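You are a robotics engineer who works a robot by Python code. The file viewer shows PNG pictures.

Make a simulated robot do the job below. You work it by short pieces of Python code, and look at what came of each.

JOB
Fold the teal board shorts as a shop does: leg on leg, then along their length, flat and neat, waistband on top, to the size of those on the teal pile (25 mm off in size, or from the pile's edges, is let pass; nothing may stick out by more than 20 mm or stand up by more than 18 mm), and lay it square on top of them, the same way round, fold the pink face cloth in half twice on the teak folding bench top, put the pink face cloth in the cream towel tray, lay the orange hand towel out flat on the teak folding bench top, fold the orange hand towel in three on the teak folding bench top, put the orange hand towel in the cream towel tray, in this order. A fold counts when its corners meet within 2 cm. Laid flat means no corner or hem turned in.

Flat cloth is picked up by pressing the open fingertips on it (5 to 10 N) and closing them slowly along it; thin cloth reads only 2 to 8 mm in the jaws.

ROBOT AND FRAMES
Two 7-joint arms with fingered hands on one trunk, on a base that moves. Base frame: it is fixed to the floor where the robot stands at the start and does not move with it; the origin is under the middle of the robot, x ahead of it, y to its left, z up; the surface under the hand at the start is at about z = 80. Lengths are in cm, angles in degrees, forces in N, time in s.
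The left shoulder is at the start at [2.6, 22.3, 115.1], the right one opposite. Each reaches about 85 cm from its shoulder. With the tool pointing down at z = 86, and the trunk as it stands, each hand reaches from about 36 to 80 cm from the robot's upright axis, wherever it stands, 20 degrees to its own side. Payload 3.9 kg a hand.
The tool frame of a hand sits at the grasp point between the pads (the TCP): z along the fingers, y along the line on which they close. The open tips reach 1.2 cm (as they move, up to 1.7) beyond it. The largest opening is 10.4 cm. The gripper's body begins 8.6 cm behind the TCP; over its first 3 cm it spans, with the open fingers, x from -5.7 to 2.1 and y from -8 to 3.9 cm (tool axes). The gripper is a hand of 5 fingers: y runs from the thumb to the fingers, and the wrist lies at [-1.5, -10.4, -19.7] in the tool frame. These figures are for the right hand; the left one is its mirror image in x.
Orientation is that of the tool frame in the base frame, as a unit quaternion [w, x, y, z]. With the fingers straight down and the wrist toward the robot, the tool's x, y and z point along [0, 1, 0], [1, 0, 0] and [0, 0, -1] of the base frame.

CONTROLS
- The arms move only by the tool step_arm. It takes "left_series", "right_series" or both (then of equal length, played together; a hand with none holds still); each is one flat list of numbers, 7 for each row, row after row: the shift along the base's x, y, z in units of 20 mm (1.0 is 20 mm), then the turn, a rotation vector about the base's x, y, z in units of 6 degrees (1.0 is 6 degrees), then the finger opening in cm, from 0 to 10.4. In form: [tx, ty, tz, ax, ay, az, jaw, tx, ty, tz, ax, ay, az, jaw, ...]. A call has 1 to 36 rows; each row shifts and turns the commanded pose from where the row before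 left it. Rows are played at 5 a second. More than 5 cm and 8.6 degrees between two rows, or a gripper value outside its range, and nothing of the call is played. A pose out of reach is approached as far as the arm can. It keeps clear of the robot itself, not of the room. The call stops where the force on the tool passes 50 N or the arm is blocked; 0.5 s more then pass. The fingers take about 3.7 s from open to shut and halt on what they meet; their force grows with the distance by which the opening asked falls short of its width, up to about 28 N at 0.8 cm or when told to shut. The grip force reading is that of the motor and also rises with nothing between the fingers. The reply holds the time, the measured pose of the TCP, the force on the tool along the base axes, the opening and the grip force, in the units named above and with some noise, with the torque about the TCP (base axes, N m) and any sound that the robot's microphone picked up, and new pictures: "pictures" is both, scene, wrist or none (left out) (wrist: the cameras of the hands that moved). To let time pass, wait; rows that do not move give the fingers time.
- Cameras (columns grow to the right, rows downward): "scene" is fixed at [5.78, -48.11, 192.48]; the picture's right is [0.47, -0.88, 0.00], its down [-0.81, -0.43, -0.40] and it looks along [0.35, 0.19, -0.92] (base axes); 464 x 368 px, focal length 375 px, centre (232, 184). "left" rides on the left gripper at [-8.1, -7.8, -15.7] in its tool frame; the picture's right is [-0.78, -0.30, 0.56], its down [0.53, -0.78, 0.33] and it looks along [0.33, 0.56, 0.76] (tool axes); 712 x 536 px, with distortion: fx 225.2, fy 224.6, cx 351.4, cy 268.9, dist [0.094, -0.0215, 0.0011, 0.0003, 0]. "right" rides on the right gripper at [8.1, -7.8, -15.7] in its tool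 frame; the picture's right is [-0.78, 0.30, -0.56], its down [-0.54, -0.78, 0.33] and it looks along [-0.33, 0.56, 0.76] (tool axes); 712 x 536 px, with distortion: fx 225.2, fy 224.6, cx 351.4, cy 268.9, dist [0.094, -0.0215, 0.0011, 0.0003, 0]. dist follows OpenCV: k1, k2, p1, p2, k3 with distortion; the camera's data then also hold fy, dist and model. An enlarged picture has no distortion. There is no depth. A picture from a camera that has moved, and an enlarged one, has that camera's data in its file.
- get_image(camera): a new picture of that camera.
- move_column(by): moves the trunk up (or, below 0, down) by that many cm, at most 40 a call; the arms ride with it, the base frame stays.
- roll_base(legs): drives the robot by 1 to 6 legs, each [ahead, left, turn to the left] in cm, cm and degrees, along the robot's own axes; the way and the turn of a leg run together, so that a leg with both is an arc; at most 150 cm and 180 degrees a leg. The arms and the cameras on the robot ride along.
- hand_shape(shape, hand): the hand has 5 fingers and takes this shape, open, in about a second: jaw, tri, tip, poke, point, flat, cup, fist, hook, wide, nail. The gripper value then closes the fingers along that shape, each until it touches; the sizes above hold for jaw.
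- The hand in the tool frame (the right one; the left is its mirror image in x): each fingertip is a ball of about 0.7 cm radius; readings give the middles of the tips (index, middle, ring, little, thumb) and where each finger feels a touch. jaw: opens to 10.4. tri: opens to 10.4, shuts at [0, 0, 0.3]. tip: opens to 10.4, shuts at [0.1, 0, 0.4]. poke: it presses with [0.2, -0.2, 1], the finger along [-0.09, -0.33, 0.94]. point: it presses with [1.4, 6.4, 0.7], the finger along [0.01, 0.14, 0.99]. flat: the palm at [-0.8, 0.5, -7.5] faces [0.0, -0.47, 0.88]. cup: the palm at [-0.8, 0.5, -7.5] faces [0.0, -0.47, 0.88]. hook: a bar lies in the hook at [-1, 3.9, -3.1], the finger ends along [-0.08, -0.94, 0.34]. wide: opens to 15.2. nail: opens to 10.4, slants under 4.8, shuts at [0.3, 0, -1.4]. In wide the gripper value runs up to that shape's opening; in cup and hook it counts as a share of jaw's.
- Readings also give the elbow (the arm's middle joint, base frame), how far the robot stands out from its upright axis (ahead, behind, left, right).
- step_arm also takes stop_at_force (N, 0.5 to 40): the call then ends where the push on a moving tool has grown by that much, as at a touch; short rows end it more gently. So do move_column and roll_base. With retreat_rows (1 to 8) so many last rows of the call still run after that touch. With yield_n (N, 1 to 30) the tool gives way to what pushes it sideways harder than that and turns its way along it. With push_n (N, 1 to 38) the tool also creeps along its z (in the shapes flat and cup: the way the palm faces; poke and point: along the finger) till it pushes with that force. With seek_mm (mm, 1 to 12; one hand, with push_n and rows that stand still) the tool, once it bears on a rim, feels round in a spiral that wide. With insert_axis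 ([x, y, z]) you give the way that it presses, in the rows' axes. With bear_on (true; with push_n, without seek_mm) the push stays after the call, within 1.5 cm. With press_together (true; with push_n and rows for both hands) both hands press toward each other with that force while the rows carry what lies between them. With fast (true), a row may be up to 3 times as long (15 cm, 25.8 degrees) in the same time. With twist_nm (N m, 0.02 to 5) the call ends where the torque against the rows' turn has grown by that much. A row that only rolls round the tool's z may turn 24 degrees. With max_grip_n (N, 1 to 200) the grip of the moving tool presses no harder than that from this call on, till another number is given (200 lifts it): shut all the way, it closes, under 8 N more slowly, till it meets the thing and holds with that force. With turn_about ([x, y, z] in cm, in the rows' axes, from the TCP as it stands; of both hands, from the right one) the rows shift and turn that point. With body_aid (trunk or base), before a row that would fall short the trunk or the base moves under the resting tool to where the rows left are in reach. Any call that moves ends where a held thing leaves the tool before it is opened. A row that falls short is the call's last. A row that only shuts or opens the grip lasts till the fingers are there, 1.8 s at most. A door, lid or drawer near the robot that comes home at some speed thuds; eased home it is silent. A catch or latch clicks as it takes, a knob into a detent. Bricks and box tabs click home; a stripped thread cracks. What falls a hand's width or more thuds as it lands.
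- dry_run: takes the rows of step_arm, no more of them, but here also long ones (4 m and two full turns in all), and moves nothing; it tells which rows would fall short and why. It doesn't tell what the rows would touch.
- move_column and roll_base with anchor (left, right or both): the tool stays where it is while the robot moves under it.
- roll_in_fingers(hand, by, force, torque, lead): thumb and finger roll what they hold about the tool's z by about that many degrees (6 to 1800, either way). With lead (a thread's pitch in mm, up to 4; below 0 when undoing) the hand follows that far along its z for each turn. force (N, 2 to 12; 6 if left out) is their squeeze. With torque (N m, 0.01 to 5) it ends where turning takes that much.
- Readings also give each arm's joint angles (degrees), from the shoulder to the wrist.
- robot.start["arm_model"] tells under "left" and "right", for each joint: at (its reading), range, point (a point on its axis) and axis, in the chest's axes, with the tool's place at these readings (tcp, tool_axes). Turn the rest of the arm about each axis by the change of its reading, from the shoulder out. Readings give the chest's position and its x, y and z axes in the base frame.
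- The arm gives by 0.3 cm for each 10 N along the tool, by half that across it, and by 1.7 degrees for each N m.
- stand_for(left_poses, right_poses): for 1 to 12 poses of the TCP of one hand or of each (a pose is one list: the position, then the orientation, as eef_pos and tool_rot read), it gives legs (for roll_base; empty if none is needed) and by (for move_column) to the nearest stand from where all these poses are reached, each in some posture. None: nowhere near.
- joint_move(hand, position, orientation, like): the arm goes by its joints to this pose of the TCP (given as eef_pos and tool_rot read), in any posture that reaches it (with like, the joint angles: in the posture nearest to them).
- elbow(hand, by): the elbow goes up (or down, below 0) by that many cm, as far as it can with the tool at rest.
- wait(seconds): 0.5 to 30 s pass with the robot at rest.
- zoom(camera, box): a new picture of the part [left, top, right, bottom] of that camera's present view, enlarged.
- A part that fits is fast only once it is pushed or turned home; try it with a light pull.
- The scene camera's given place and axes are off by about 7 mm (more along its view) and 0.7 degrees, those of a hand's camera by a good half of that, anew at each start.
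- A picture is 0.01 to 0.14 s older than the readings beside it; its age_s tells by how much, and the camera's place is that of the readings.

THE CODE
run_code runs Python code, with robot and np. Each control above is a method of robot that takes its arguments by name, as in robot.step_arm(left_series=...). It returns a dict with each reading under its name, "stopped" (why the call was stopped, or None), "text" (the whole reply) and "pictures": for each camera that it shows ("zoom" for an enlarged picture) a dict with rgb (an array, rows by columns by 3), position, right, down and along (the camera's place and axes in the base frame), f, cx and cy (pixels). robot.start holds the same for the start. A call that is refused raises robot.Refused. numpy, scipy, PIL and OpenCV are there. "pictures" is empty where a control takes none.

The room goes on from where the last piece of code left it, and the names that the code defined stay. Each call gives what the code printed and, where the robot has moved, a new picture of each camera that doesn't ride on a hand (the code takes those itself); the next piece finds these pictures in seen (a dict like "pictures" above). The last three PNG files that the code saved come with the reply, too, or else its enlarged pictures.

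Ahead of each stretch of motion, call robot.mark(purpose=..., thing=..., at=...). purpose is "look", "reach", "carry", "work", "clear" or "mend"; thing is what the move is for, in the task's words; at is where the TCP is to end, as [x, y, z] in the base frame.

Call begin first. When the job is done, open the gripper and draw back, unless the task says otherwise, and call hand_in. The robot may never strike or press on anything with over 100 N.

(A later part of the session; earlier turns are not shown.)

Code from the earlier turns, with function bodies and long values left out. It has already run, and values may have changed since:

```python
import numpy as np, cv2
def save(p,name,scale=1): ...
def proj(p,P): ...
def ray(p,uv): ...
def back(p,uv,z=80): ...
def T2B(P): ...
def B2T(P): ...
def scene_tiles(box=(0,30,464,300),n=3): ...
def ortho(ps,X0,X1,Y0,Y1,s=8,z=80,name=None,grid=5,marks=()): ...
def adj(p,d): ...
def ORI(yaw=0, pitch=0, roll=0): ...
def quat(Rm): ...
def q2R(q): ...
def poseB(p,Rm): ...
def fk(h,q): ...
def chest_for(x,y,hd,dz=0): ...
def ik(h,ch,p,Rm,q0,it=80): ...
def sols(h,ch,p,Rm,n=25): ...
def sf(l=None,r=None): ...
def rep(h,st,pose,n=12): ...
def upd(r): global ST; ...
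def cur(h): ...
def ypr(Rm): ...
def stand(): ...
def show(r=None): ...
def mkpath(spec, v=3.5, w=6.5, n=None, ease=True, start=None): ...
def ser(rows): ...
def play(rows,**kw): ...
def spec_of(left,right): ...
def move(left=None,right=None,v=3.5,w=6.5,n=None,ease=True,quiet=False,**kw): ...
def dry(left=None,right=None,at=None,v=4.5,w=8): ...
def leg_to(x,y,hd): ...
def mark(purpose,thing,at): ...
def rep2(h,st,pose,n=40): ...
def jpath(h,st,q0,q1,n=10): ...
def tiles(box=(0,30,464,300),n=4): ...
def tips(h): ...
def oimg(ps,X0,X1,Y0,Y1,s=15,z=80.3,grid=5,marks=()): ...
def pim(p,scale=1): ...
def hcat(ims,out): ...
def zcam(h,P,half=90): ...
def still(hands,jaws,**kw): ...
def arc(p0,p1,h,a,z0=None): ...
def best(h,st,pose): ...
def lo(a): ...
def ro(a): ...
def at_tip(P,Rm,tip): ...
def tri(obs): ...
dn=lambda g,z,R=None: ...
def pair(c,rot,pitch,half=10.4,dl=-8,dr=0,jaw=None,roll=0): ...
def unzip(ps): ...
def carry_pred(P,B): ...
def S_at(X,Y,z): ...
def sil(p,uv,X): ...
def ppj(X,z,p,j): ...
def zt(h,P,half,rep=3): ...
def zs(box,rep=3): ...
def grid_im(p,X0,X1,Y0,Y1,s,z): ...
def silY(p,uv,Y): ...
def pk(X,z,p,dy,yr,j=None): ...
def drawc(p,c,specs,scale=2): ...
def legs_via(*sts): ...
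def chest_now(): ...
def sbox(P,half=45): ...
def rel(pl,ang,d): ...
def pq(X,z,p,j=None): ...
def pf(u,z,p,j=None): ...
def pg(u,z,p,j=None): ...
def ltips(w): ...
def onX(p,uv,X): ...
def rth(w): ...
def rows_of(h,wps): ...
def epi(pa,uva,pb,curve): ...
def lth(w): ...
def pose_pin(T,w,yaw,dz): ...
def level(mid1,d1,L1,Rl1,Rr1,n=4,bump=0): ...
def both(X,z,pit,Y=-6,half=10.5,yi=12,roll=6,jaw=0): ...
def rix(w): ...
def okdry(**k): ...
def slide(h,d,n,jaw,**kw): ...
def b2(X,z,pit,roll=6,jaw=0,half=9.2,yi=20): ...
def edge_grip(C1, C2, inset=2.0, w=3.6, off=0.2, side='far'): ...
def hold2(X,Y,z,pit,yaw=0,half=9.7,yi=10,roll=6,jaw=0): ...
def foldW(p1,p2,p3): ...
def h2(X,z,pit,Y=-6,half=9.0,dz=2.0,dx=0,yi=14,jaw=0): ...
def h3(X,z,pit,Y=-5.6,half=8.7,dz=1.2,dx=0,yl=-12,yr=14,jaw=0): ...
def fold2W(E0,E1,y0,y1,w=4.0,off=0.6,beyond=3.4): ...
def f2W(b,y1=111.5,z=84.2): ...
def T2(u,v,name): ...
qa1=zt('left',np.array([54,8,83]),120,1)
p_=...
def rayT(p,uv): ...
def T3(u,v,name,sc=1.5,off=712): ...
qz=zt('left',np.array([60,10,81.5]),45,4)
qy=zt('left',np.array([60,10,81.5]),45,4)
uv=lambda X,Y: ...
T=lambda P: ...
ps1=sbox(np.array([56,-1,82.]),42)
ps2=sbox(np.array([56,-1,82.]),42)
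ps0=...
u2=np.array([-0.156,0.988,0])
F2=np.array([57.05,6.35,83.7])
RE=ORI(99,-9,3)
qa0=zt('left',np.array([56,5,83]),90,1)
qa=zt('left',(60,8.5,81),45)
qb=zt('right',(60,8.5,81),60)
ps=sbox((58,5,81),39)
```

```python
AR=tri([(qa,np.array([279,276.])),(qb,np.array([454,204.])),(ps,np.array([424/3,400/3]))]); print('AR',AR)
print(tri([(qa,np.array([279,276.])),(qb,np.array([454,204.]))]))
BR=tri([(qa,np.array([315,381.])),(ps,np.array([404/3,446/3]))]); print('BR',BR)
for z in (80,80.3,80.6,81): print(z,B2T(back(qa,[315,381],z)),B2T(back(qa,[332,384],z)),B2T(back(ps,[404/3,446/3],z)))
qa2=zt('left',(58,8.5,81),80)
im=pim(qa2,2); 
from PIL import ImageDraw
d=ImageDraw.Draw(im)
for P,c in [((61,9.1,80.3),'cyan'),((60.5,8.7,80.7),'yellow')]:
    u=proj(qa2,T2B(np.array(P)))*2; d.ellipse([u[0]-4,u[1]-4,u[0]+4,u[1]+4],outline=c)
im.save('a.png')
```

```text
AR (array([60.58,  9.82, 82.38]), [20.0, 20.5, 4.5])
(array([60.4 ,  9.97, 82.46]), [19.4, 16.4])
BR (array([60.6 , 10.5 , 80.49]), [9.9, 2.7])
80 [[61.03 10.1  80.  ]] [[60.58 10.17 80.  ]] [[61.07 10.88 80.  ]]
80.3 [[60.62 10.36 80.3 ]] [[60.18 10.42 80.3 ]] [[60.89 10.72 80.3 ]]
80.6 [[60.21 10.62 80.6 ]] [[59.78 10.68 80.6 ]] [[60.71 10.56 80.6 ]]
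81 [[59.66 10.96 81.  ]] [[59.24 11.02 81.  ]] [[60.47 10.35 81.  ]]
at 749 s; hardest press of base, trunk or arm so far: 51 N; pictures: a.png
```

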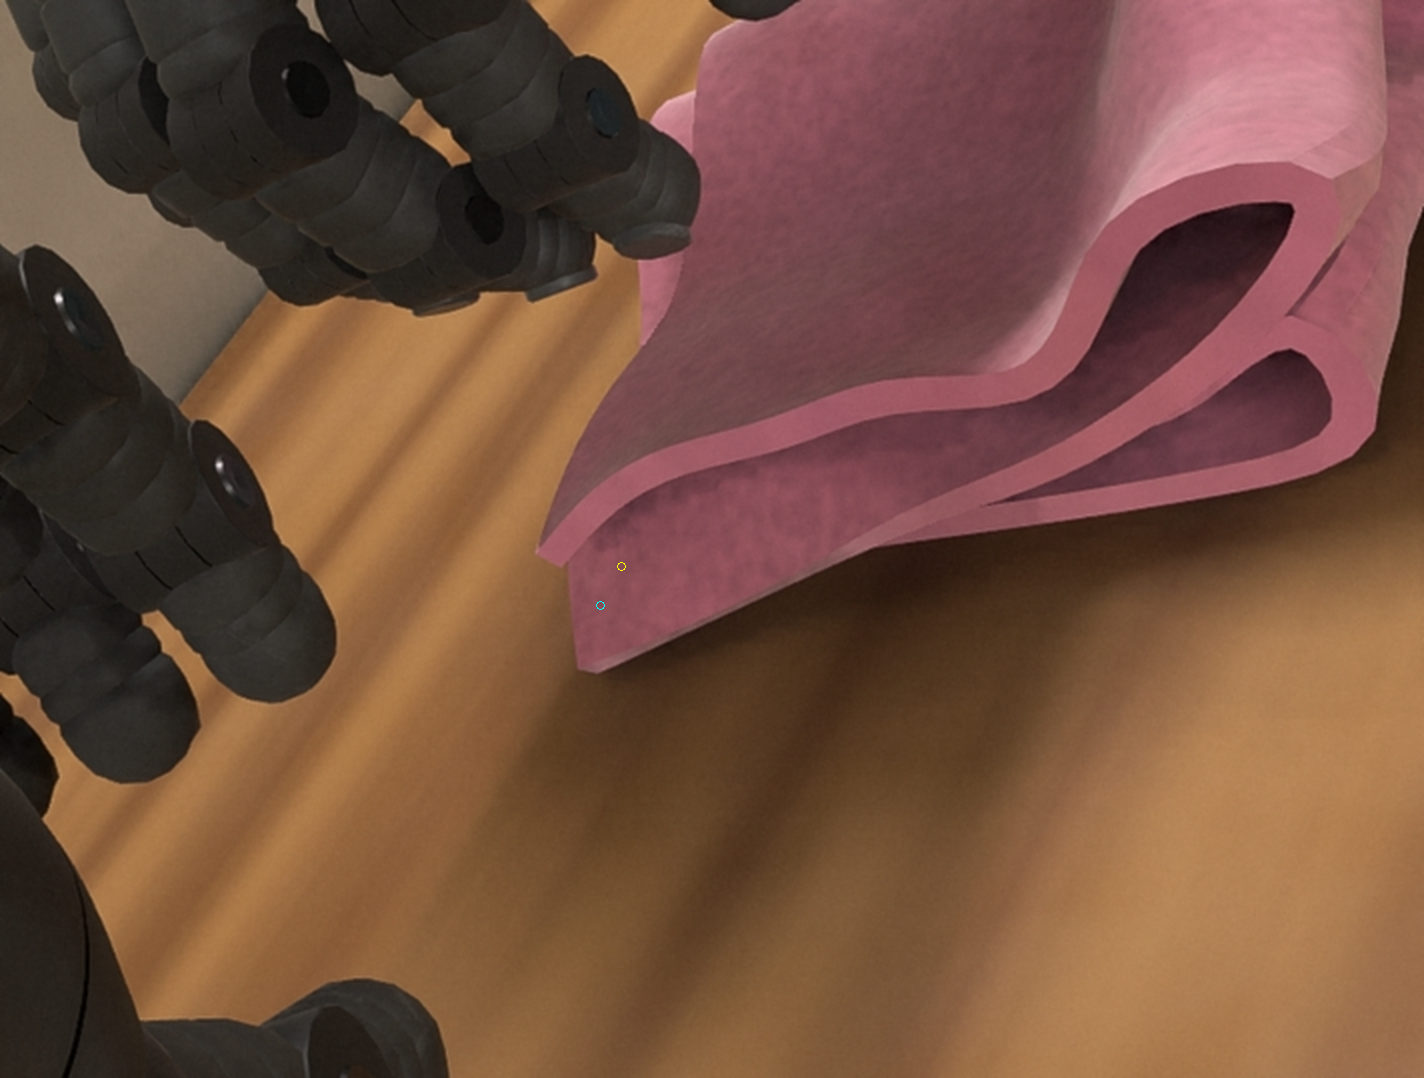

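```python
for uv in [(880,546),(1000,535),(1150,512),(1290,480),(1355,455)]:
    print(uv,B2T(back(qa2,np.array(uv)/2,80.15)).round(2))
print(B2T(qa2['position']))
o=oimg([ps],46,66,-8,14,s=40,z=80.3,grid=2); o2=oimg([qa2],46,66,-8,14,s=40,z=80.15,grid=2); hcat([o,o2],'a.png')
print(tips('right').round(1)); print(tips('left').round(1))
```

```text
(880, 546) [[56.49  8.05 80.15]]
(1000, 535) [[54.67  7.99 80.15]]
(1150, 512) [[52.71  7.76 80.15]]
(1290, 480) [[51.13  7.4  80.15]]
(1355, 455) [[50.5   7.08 80.15]]
[38.66 24.03 96.27]
[[56.1  8.8 86.7]
 [57.7  9.  86.6]
 [59.4  9.2 86.9]
 [60.9  9.6 88. ]
 [57.4  3.3 86.4]]
[[55.4 16.7 87.5]
 [56.8 17.8 87.5]
 [57.9 19.  87.9]
 [58.7 20.4 89. ]
 [53.3 20.  85.3]]
at 749 s; hardest press of base, trunk or arm so far: 51 N; pictures: a.png
```

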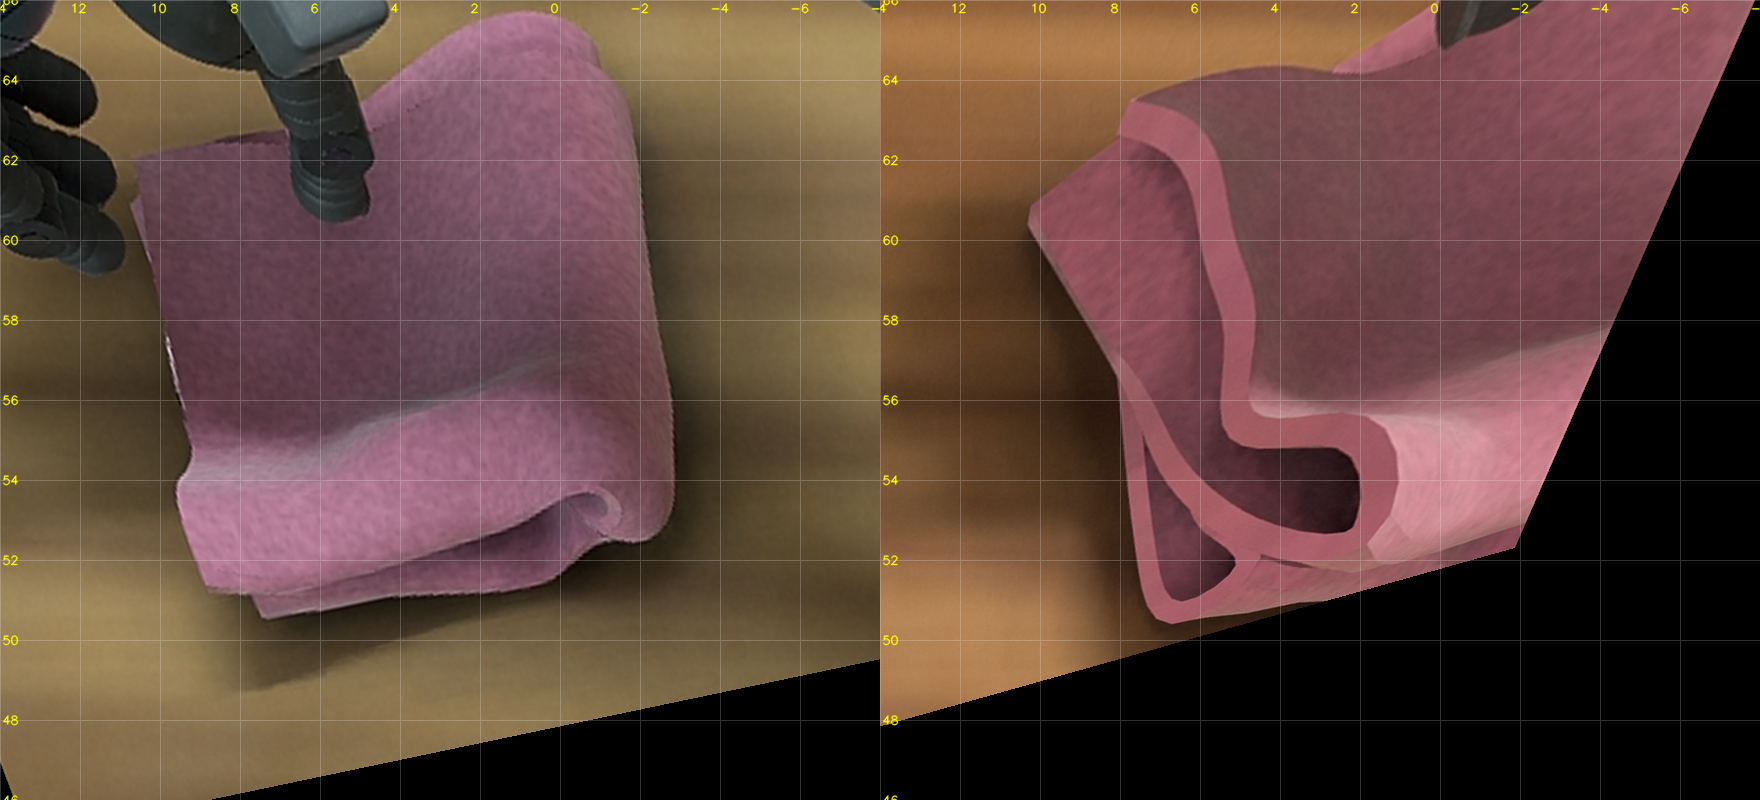

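```python
mark('look','pink face cloth',(42,33,82.4))
L=[((51,27,83.6),ORI(-56,52,0),3),((42,33,82.6),ORI(-44,59,0),3)]
if okdry(left=L):
    move(left=L,quiet=True)
    show()
    qc=zt('left',(59,8.5,81),40)
    print(B2T(qc['position']))
    im=pim(qc,2); d=ImageDraw.Draw(im)
    for P,c in [((61,9.1,80.3),'cyan'),((60.5,8.7,80.7),'yellow'),((60.5,10.35,80.45),'red'),((60.5,9.9,82.4),'lime')]:
        u=proj(qc,T2B(np.array(P)))*2; d.ellipse([u[0]-4,u[1]-4,u[0]+4,u[1]+4],outline=c)
    im.save('a.png')
```

```text
t 750.9 stand [  5.42 -11.3    8.4 ] chest z 115.8
left [42.   33.01 82.61] ypr [-43.8  59.   -0.1] w 2.88 gf 0.0 F [ 0.   0.1 -0.3] elb [ 2. 33. 91.] q [   0   42   11   68  142  -76 -103]
right [57.04  6.06 86.88] ypr [98.1  3.1  2.9] w 4.13 gf 0.2 F [ 1.2  0.1 -0.2] elb [ 43. -29. 107.] q [ 78   5 -78  54 103 -62 -49]
[23.83 39.28 84.08]
at 751 s; hardest press of base, trunk or arm so far: 51 N; pictures: scene, a.png
```

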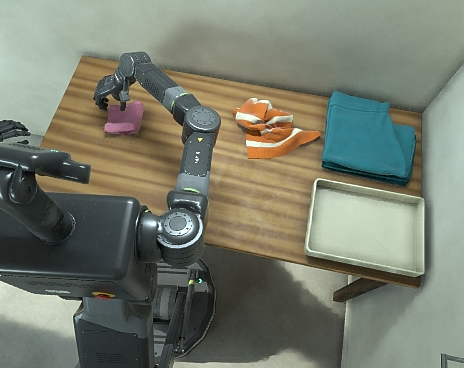

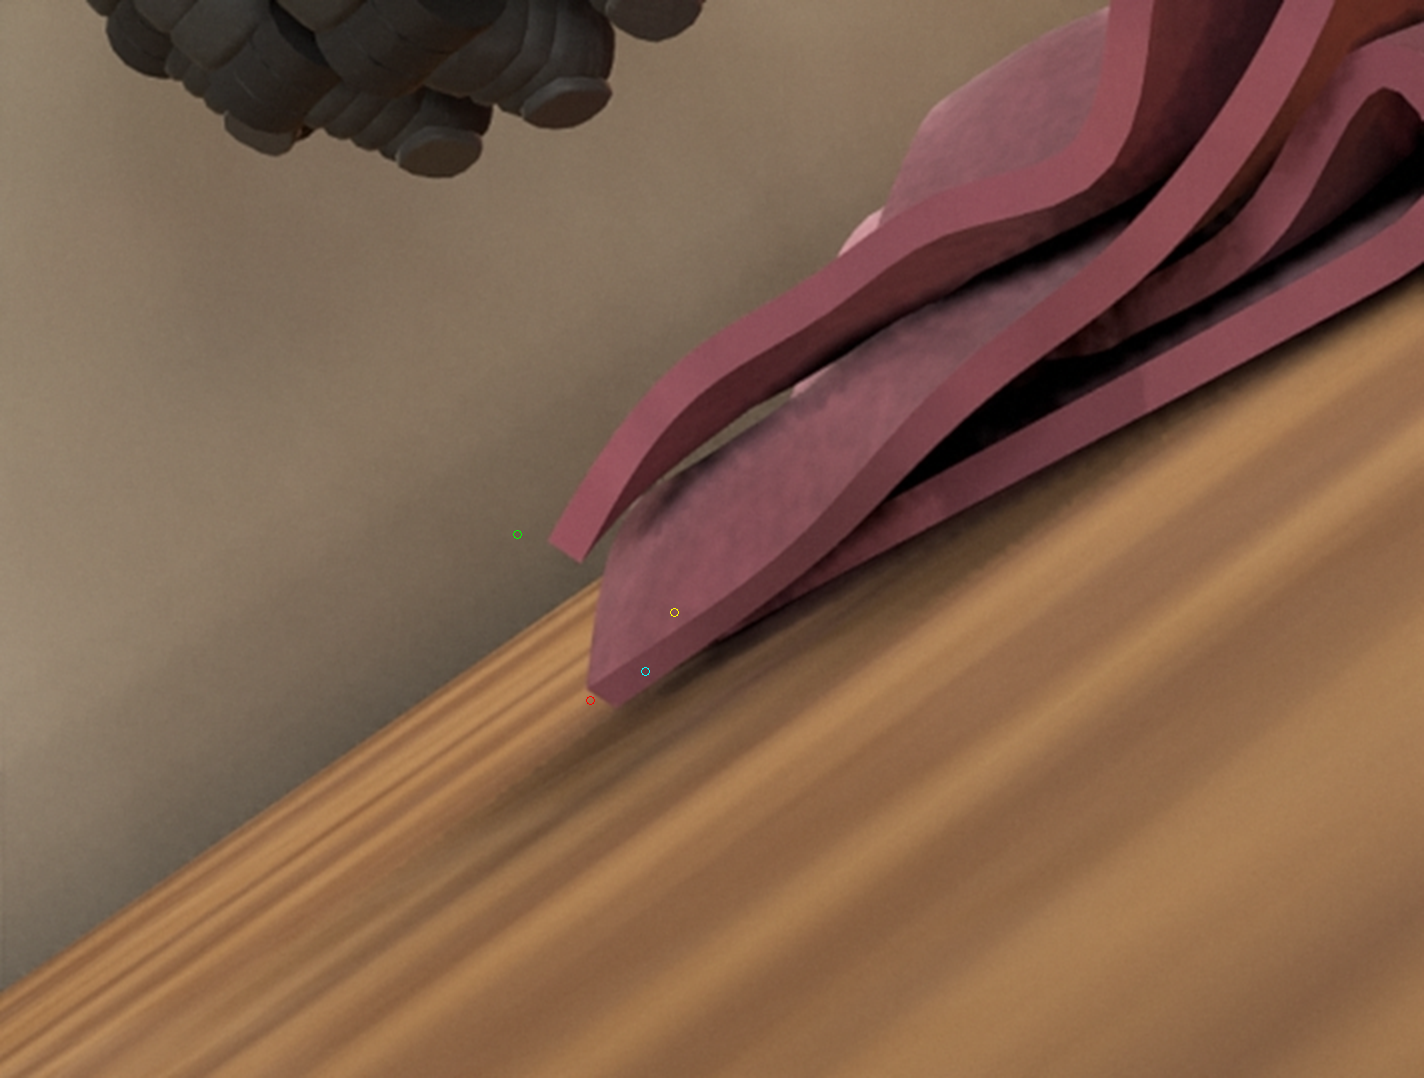

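```python
pics={k:v for k,v in globals().items() if isinstance(v,dict) and 'rgb' in v}
print([(k,v['rgb'].shape[:2],B2T(v['position']).round(0).tolist()) for k,v in pics.items()])
print('AR',tri([(qa,np.array([279,276.])),(qc,np.array([549,541.])/2)]))
print('ARlow',tri([(qa,np.array([300,290.])),(qc,np.array([581,562.])/2)]))
print('BR',tri([(qa,np.array([315,381.])),(qc,np.array([587,688.])/2)]))
print('BRlow',tri([(qa,np.array([332,384.])),(qc,np.array([613,707.])/2)]))
for z in (79.9,80.0,80.1,80.2):
    print(z,[B2T(back(qc,np.array(uv)/2,z))[0,:2].round(2).tolist() for uv in [(1424,258),(1150,408),(945,520),(820,585),(718,642)]])
    print('  ',[B2T(back(qa2,np.array(uv)/2,z))[0,:2].round(2).tolist() for uv in [(1290,480),(1150,512),(1000,535),(880,546)]])
qd=zt('left',(56,8,81),60)
a=np.clip((qd['rgb']/255)**0.6*255,0,255); pim({'rgb':a},2).save('a.png')
```

```text
[('z1', (368, 464), [-7.0, -48.0, 192.0]), ('z2', (368, 464), [-7.0, -48.0, 192.0]), ('R', (536, 712), [19.0, -43.0, 116.0]), ('S0', (368, 464), [-7.0, -48.0, 192.0]), ('pb', (539, 712), [51.0, -15.0, 104.0]), ('L1', (536, 712), [45.0, 14.0, 118.0]), ('L2', (536, 712), [23.0, 33.0, 100.0]), ('L3', (536, 712), [22.0, 33.0, 97.0]), ('L4', (536, 712), [23.0, -21.0, 104.0]), ('R4', (536, 712), [62.0, -28.0, 94.0]), ('L5', (536, 712), [39.0, -13.0, 100.0]), ('S0a', (368, 464), [-7.0, -48.0, 192.0]), ('pl', (539, 712), [28.0, 3.0, 92.0]), ('ps', (368, 464), [-7.0, -48.0, 192.0]), ('R5', (536, 712), [40.0, -19.0, 100.0]), ('L6', (536, 712), [38.0, -75.0, 95.0]), ('R6', (536, 712), [39.0, -81.0, 95.0]), ('Z', (368, 464), [-7.0, -48.0, 192.0]), ('aL', (539, 712), [47.0, -45.0, 98.0]), ('bR', (539, 712), [56.0, -72.0, 103.0]), ('L7', (536, 712), [47.0, -45.0, 98.0]), ('R7', (536, 712), [56.0, -72.0, 103.0]), ('L8',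 (536, 712), [35.0, -45.0, 100.0]), ('R8', (536, 712), [35.0, -51.0, 100.0]), ('L9', (536, 712), [-29.0, -57.0, 97.0]), ('R9', (536, 712), [-35.0, -58.0, 97.0]), ('al', (539, 712), [26.0, -4.0, 124.0]), ('ar', (539, 712), [29.0, -5.0, 114.0]), ('L10', (536, 712), [-9.0, -48.0, 28.0]), ('L11', (536, 712), [14.0, -47.0, 25.0]), ('sz', (368, 464), [-7.0, -48.0, 192.0]), ('La', (536, 712), [50.0, -5.0, 103.0]), ('sp_', (368, 464), [-7.0, -48.0, 192.0]), ('pr', (539, 712), [26.0, -11.0, 92.0]), ('p1', (539, 712), [54.0, 8.0, 95.0]), ('pl2', (539, 712), [34.0, -4.0, 101.0]), ('pr2', (539, 712), [34.0, -13.0, 101.0]), ('pa', (539, 712), [48.0, 4.0, 104.0]), ('p2', (539, 712), [56.0, -1.0, 102.0]), ('p3', (539, 712), [44.0, -7.0, 129.0]), ('p4', (539, 712), [42.0, -24.0, 116.0]), ('prA', (539, 712), [32.0, -6.0, 119.0]), ('pw', (539, 712), [41.0, -9.0, 105.0]), ('il', (536, 712), [48.0, 0.0, 101.0]), ('ir', (536, 712), [53.0, -7.0, 101.0]), ('pc', (539, 712), [53.0, -7.0, 101.0]), ('pd', (539, 712), [48.0, 0.0, 101.0]), ('qa', (539, 712), [39.0, 24.0, 96.0]), ('qb', (539, 712), [51.0, -4.0, 103.0]), ('qc', (539, 712), [24.0, 39.0, 84.0]), ('qd', (539, 712), [39.0, 25.0, 96.0]), ('qa0', (539, 712), [39.0, 24.0, 96.0]), ('qa2', (539, 712), [39.0, 24.0, 96.0]), ('qa1', (539, 712), [39.0, 19.0, 90.0]), ('p_', (368, 464), [-7.0, -48.0, 192.0]), ('ps0', (368, 464), [-7.0, -48.0, 192.0]), ('qz', (539, 712), [47.0, 21.0, 95.0]), ('qy', (539, 712), [44.0, 20.0, 92.0]), ('ps1', (368, 464), [-7.0, -48.0, 192.0]), ('ps2', (368, 464), [-7.0, -48.0, 192.0])]
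AR (array([60.36,  9.72, 82.16]), [0.7, 0.6])
ARlow (array([60.18,  9.68, 81.78]), [1.8, 1.4])
BR (array([60.15, 10.62, 80.62]), [2.1, 1.6])
BRlow (array([60.2 , 10.4 , 80.28]), [0.7, 0.6])
79.9 [[53.73, 3.9], [56.87, 4.86], [59.5, 5.64], [61.5, 5.88], [62.89, 6.42]]
   [[51.33, 7.15], [52.93, 7.51], [54.91, 7.74], [56.76, 7.81]]
80.0 [[53.01, 4.75], [56.08, 5.69], [58.64, 6.44], [60.6, 6.68], [61.96, 7.21]]
   [[51.25, 7.25], [52.84, 7.61], [54.81, 7.84], [56.65, 7.91]]
80.1 [[52.3, 5.6], [55.29, 6.51], [57.79, 7.25], [59.7, 7.47], [61.02, 7.99]]
   [[51.17, 7.35], [52.75, 7.71], [54.72, 7.94], [56.54, 8.01]]
80.2 [[51.58, 6.44], [54.5, 7.33], [56.94, 8.05], [58.8, 8.27], [60.09, 8.78]]
   [[51.09, 7.45], [52.66, 7.81], [54.62, 8.04], [56.43, 8.1]]
at 751 s; hardest press of base, trunk or arm so far: 51 N; pictures: a.png
```

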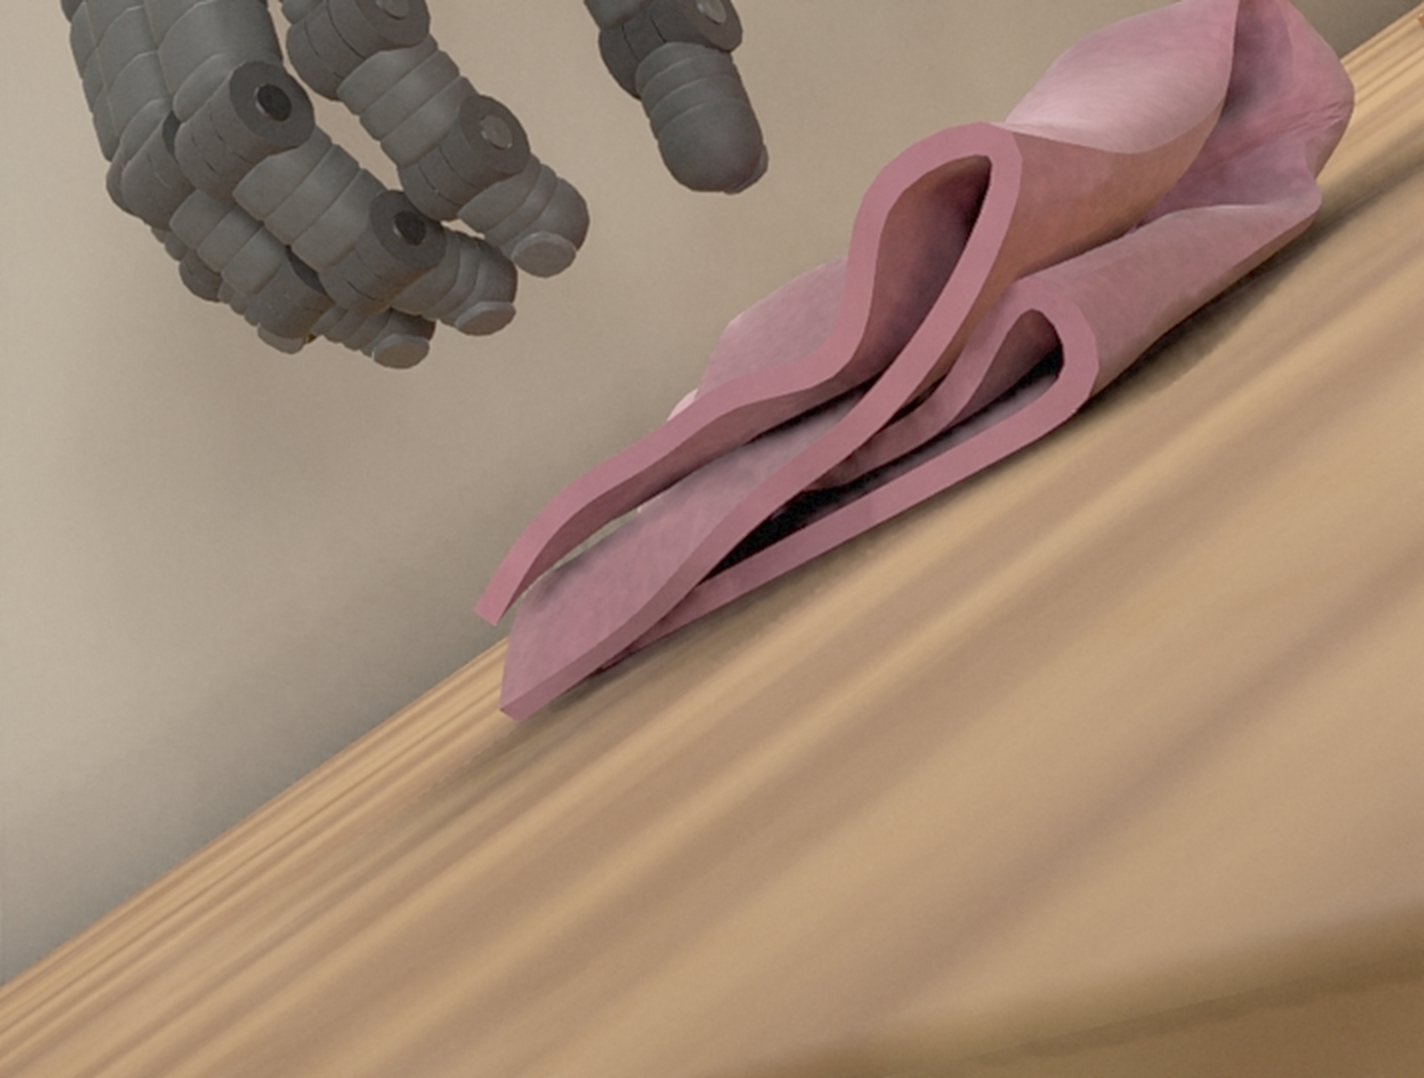

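```python
def mk(p,pts,sc=1,g=0.7):
    im=pim({'rgb':np.clip((np.asarray(p['rgb'])/255)**g*255,0,255)},sc); d=ImageDraw.Draw(im)
    for P,c in pts:
        u=proj(p,T2B(np.array(P,float)))*sc; d.ellipse([u[0]-4,u[1]-4,u[0]+4,u[1]+4],outline=c)
    return im
pts=[((61,9.1,80.3),'cyan'),((60.5,8.7,80.7),'yellow'),((60.2,10.5,80.45),'red')]
hcat([mk(qa0,pts),mk(qa1,pts)],'a.png'); hcat([mk(qz,pts),mk(qy,pts)],'b.png'); hcat([mk(ps0,pts),mk(ps1,pts),mk(ps2,pts),mk(p_,pts)],'c.png')
```

```text
at 751 s; hardest press of base, trunk or arm so far: 51 N; pictures: a.png, b.png, c.png
```

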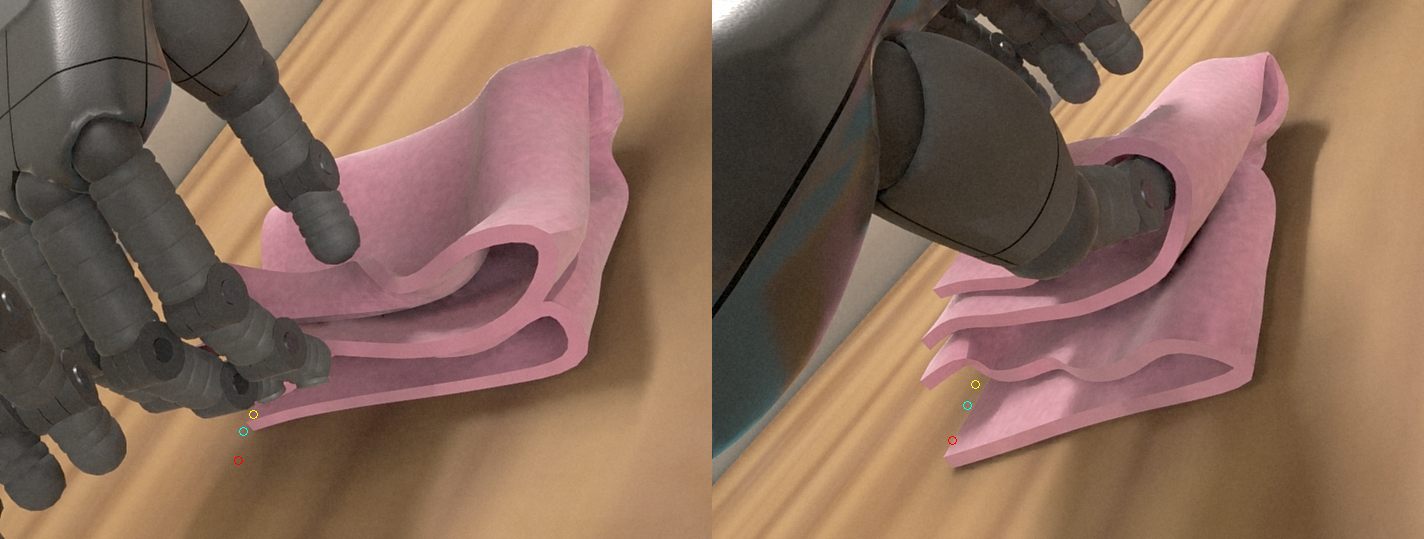

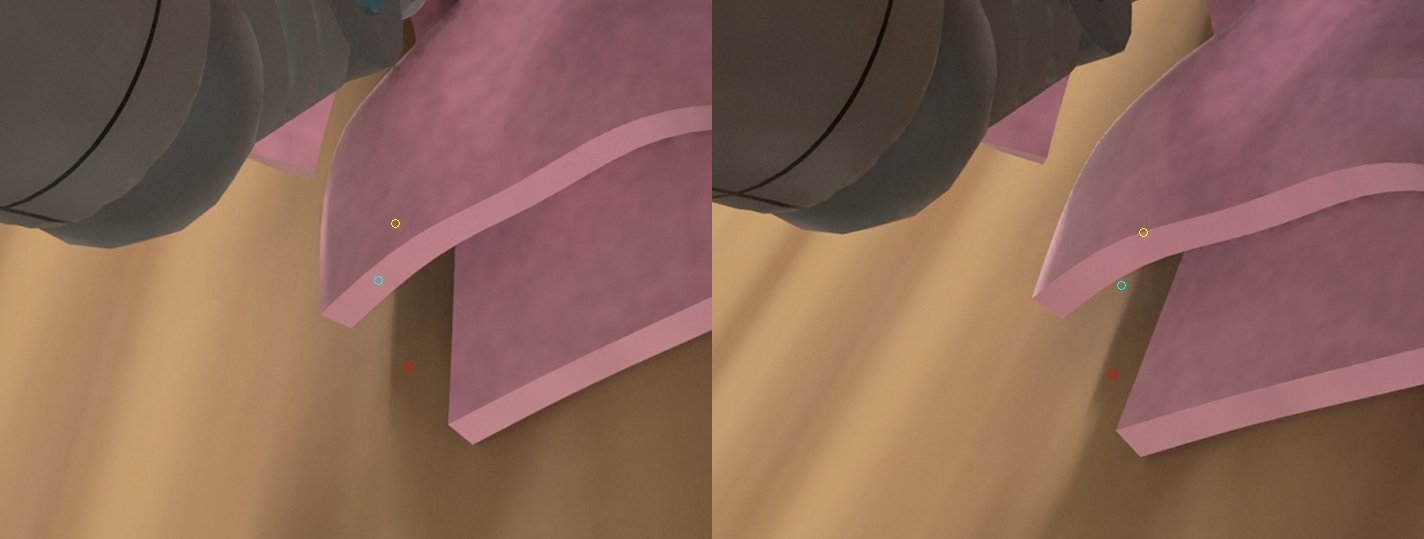

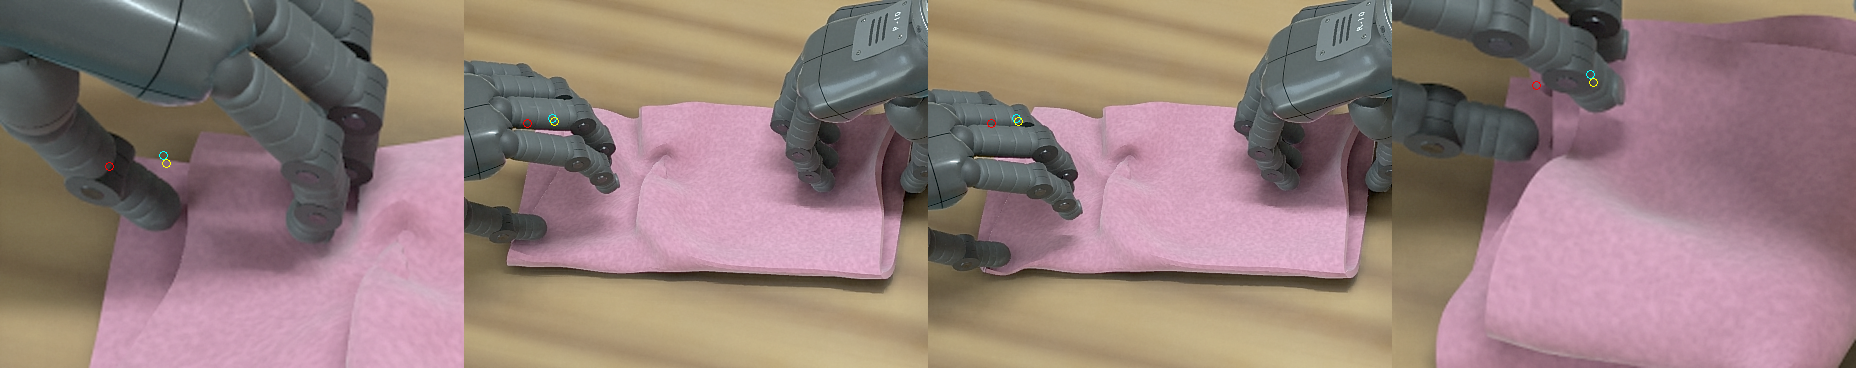

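```python
cBR=np.array([(613,707),(720,640),(820,565),(900,490),(975,415),(1080,335),(1170,260),(1250,160),(1335,0)])/2
for uv in [(597,673),(710,620),(830,562),(880,543),(985,503),(1100,450),(1200,395)]:
    print('B',uv,epi(qa2,np.array(uv)/2,qc,cBR))
cAR=np.array([(549,541),(610,440),(690,355),(790,290),(900,210),(1000,180),(1070,160),(1100,110),(1108,0)])/2
for uv in [(538,549),(580,490),(640,455),(760,420),(880,380),(1010,372),(1060,320),(1090,245),(1150,185),(1260,163)]:
    print('A',uv,epi(qa2,np.array(uv)/2,qc,cAR))
qe=zt('right',(57,6,82),110); hcat([pim(qe,2)],'a.png')
```

```text
B (597, 673) (array([60.21, 10.4 , 80.28]), [0.7, 1.0], array([306., 354.]))
B (710, 620) (array([58.5 ,  9.54, 80.38]), [0.3, 0.3], array([376., 308.]))
B (830, 562) (array([56.5 ,  8.89, 80.75]), [0.2, 0.3], array([446., 249.]))
B (880, 543) (array([55.64,  8.8 , 80.95]), [0.5, 0.5], array([470., 225.]))
B (985, 503) (array([54.05,  8.48, 81.22]), [0.6, 0.8], array([526., 178.]))
B (1100, 450) (array([52.6 ,  8.01, 81.46]), [0.4, 0.3], array([585., 130.]))
B (1200, 395) (array([51.16,  7.84, 82.  ]), [0.7, 0.9], array([629.,  72.]))
A (538, 549) (array([60.41,  9.67, 82.15]), [0.2, 0.4], array([274., 270.]))
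A (580, 490) (array([59.51,  9.09, 82.68]), [0.3, 0.4], array([302., 225.]))
A (640, 455) (array([58.26,  8.85, 82.99]), [0.3, 0.4], array([334., 189.]))
A (760, 420) (array([56.22,  8.6 , 83.12]), [0.4, 0.6], array([398., 143.]))
A (880, 380) (array([54.56,  8.21, 83.15]), [0.3, 0.3], array([461., 102.]))
A (1010, 372) (array([53.07,  7.96, 82.79]), [0.2, 0.2], array([529.,  82.]))
A (1060, 320) (array([52.24,  7.76, 83.28]), [0.2, 0.3], array([551.,  38.]))
A (1090, 245) (array([51.84,  7.38, 83.87]), [6.4, 7.4], array([554.,   0.]))
A (1150, 185) (array([51.61,  7.01, 83.95]), [27.8, 32.0], array([554.,   0.]))
A (1260, 163) (array([50.42,  7.73, 84.1 ]), [53.5, 58.9], array([554.,   0.]))
at 751 s; hardest press of base, trunk or arm so far: 51 N; pictures: a.png
```

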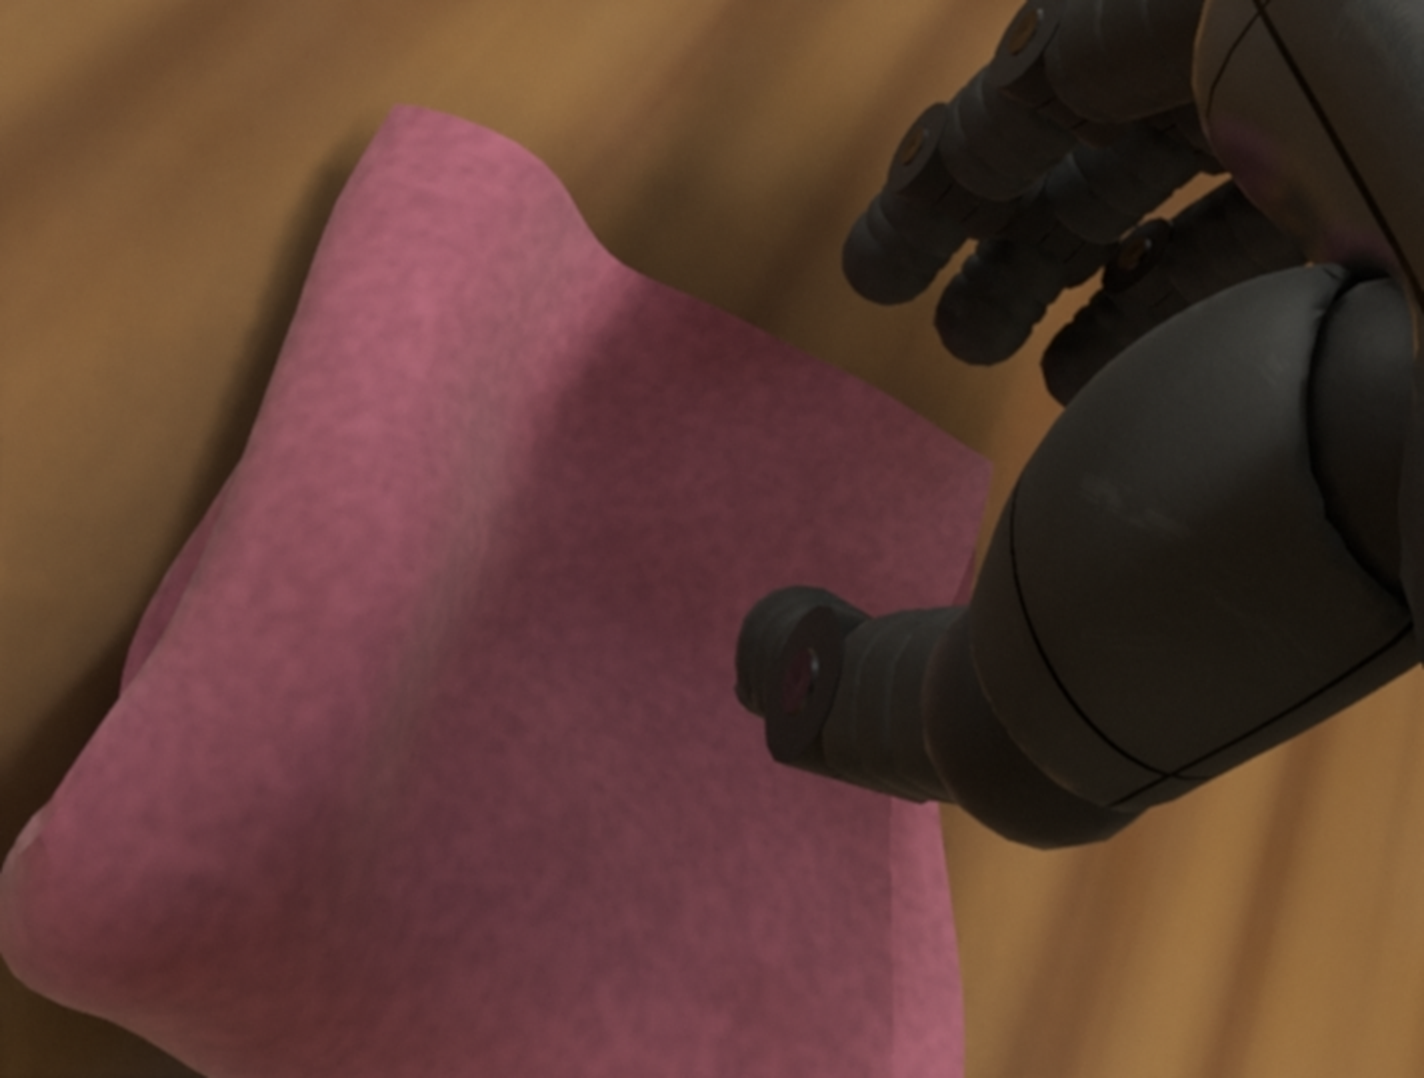

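```python
def mkt(p,h,sc=2,g=0.6,off=(0,0,0),extra=()):
    im=pim({'rgb':np.clip((np.asarray(p['rgb'])/255)**g*255,0,255)},sc); d=ImageDraw.Draw(im)
    for P in tips(h):
        P=P+np.array(off); u=proj(p,T2B(P))*sc; r=0.7*p['f']*sc/((T2B(P)-p['position'])@p['along'])
        d.ellipse([u[0]-r,u[1]-r,u[0]+r,u[1]+r],outline='yellow')
    for P,c in extra:
        u=proj(p,T2B(np.array(P,float)))*sc; d.ellipse([u[0]-4,u[1]-4,u[0]+4,u[1]+4],outline=c)
    return im
hcat([mkt(qd,'right',1.3,off=(0,-.45,.2)),mkt(qa2,'right',1.3,off=(0,-.45,.2))],'a.png')
TH=np.array([57.2,6.7,82.4])
W=[(*at_tip(TH+[0,0,2.2],ORI(108,-22,3),rth(2.8)),2.8),(*at_tip(TH,ORI(108,-22,3),rth(2.8)),2.8)]
print(okdry(right=W)); print(W[1][0]); 
Rm=W[1][1]
for t in [(0.6,2.1,.35),(-1.1,2.1,.4),(-2.8,2.2,0),(-4.2,2.2,-1.4)]: print((W[1][0]+Rm@np.array(t)).round(2))
```

```text
rows 4 right hand would fall short: row 4 (row 4: joint 2 at its end (1 is at the shoulder); short by 2.0 cm and 3.0 degrees; the last pose is in reach with the trunk moved by -15.0 cm; with body_aid the robot looks for a place from which the rows are in reach)

False
[56.55  8.74 81.84]
[55.4  10.28 80.76]
[57.03 10.76 80.63]
[58.6  11.49 80.88]
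[59.85 12.41 82.11]
at 751 s; hardest press of base, trunk or arm so far: 51 N; pictures: scene, a.png
```

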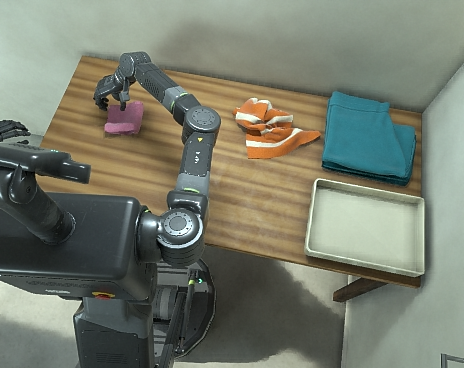

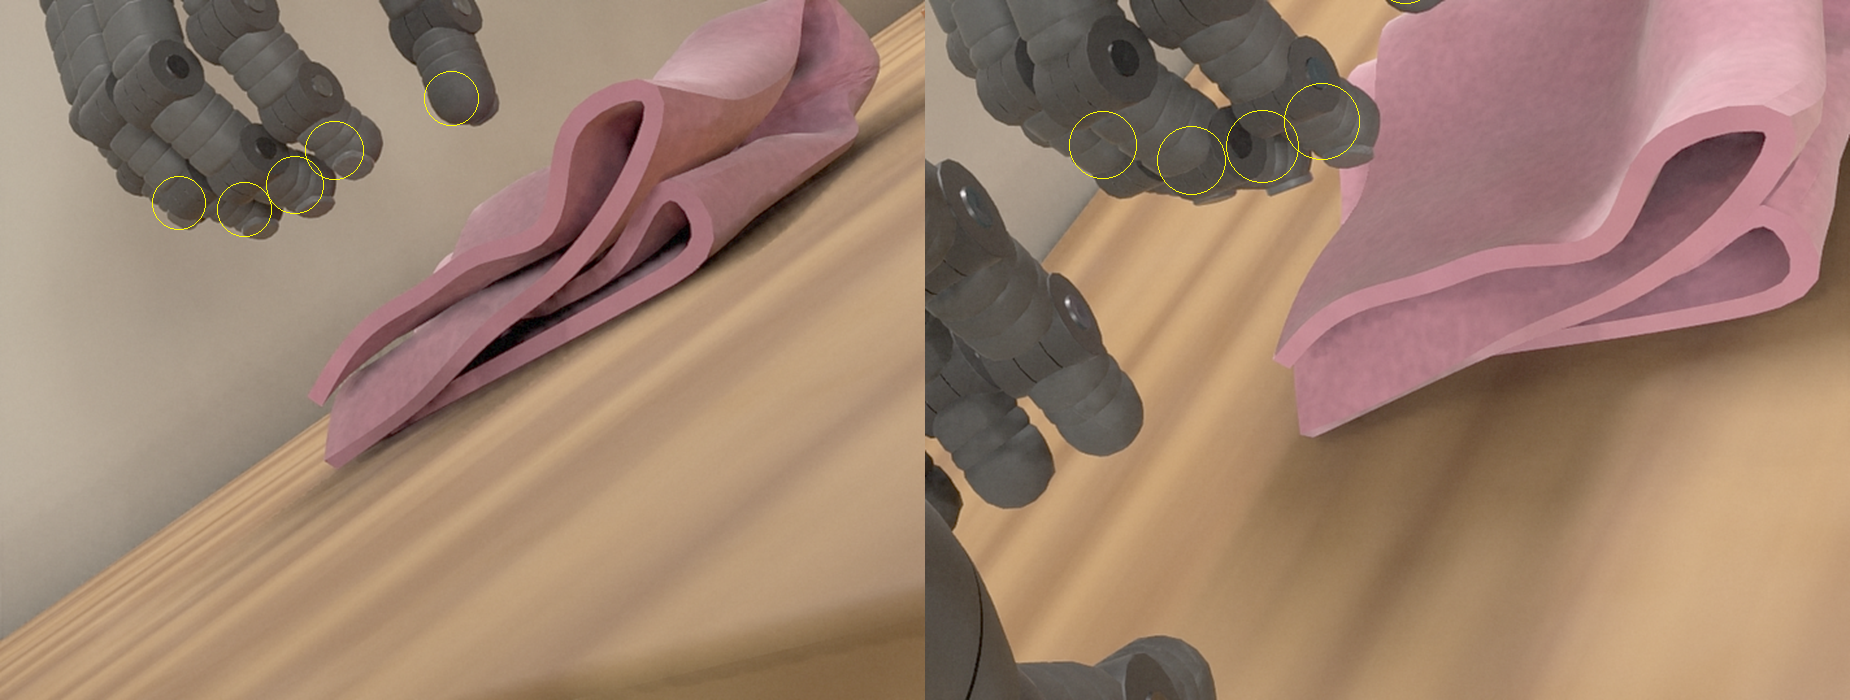

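```python
def lfi(w): return np.array([0,(0.7+w/2),0.37])   # point between index and middle tips
FG=np.array([57.0,6.8,82.7]); RL=ORI(-72,26,0)
pre=at_tip(FG+[0,0,2.6],RL,lfi(2.9))
RR=ORI(92,28,3); rb=at_tip(np.array([55.8,-4.6,83.0]),RR,lfi(1.0))
L=[((48,24,86),ORI(-56,44,0),2.9),((54.5,13,87),ORI(-68,30,0),2.9),(*pre,2.9)]
Rr=[((57,1,88),ORI(96,12,3),3),((56.2,-4.5,87),ORI(93,24,3),1.5),(*rb,1.0)]
print(pre[0],rb[0])
if okdry(left=L,right=Rr):
    mark('mend','pink face cloth',pre[0])
    move(left=L,right=Rr)
    qa=zt('left',(57,8.5,82),70); qb=zt('right',(56,0,82),110); ps=sbox((57,4,81),39)
    print(tips('left').round(2)); print(tips('right').round(2))
    hcat([mkt(qa,'left',1.3,off=(0,0,0)),mkt(qb,'right',1.3,off=(0,0,0))],'a.png'); hcat([pim(ps,2)],'b.png')
```

```text
[56.35  8.79 84.69] [55.86 -5.83 82.76]
stopped: None
t 753.6 stand [  5.42 -11.3    8.4 ] chest z 115.82
left [56.31  8.69 84.69] ypr [-72.   25.7   0.3] w 2.88 gf 0.1 F [ 0.2 -0.3  0. ] elb [22. 30. 95.] q [ 44  32 -35  74 102 -69 -69]
right [55.86 -5.88 82.76] ypr [91.9 28.1  3.1] w 0.96 gf 0.1 F [ 0.9  0.2 -0.3] elb [ 37. -44.  98.] q [ 55  30 -63  74 119 -52 -71]
[[56.39  6.55 85.25]
 [58.04  6.98 85.32]
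 [59.54  7.58 85.69]
 [60.95  8.47 86.84]
 [55.78 10.57 83.49]]
[[55.21 -4.73 83.01]
 [56.88 -4.61 82.94]
 [58.5  -4.58 83.26]
 [60.25 -4.9  84.26]
 [55.9  -6.63 81.98]]
at 754 s; hardest press of base, trunk or arm so far: 51 N; pictures: scene, a.png, b.png
```

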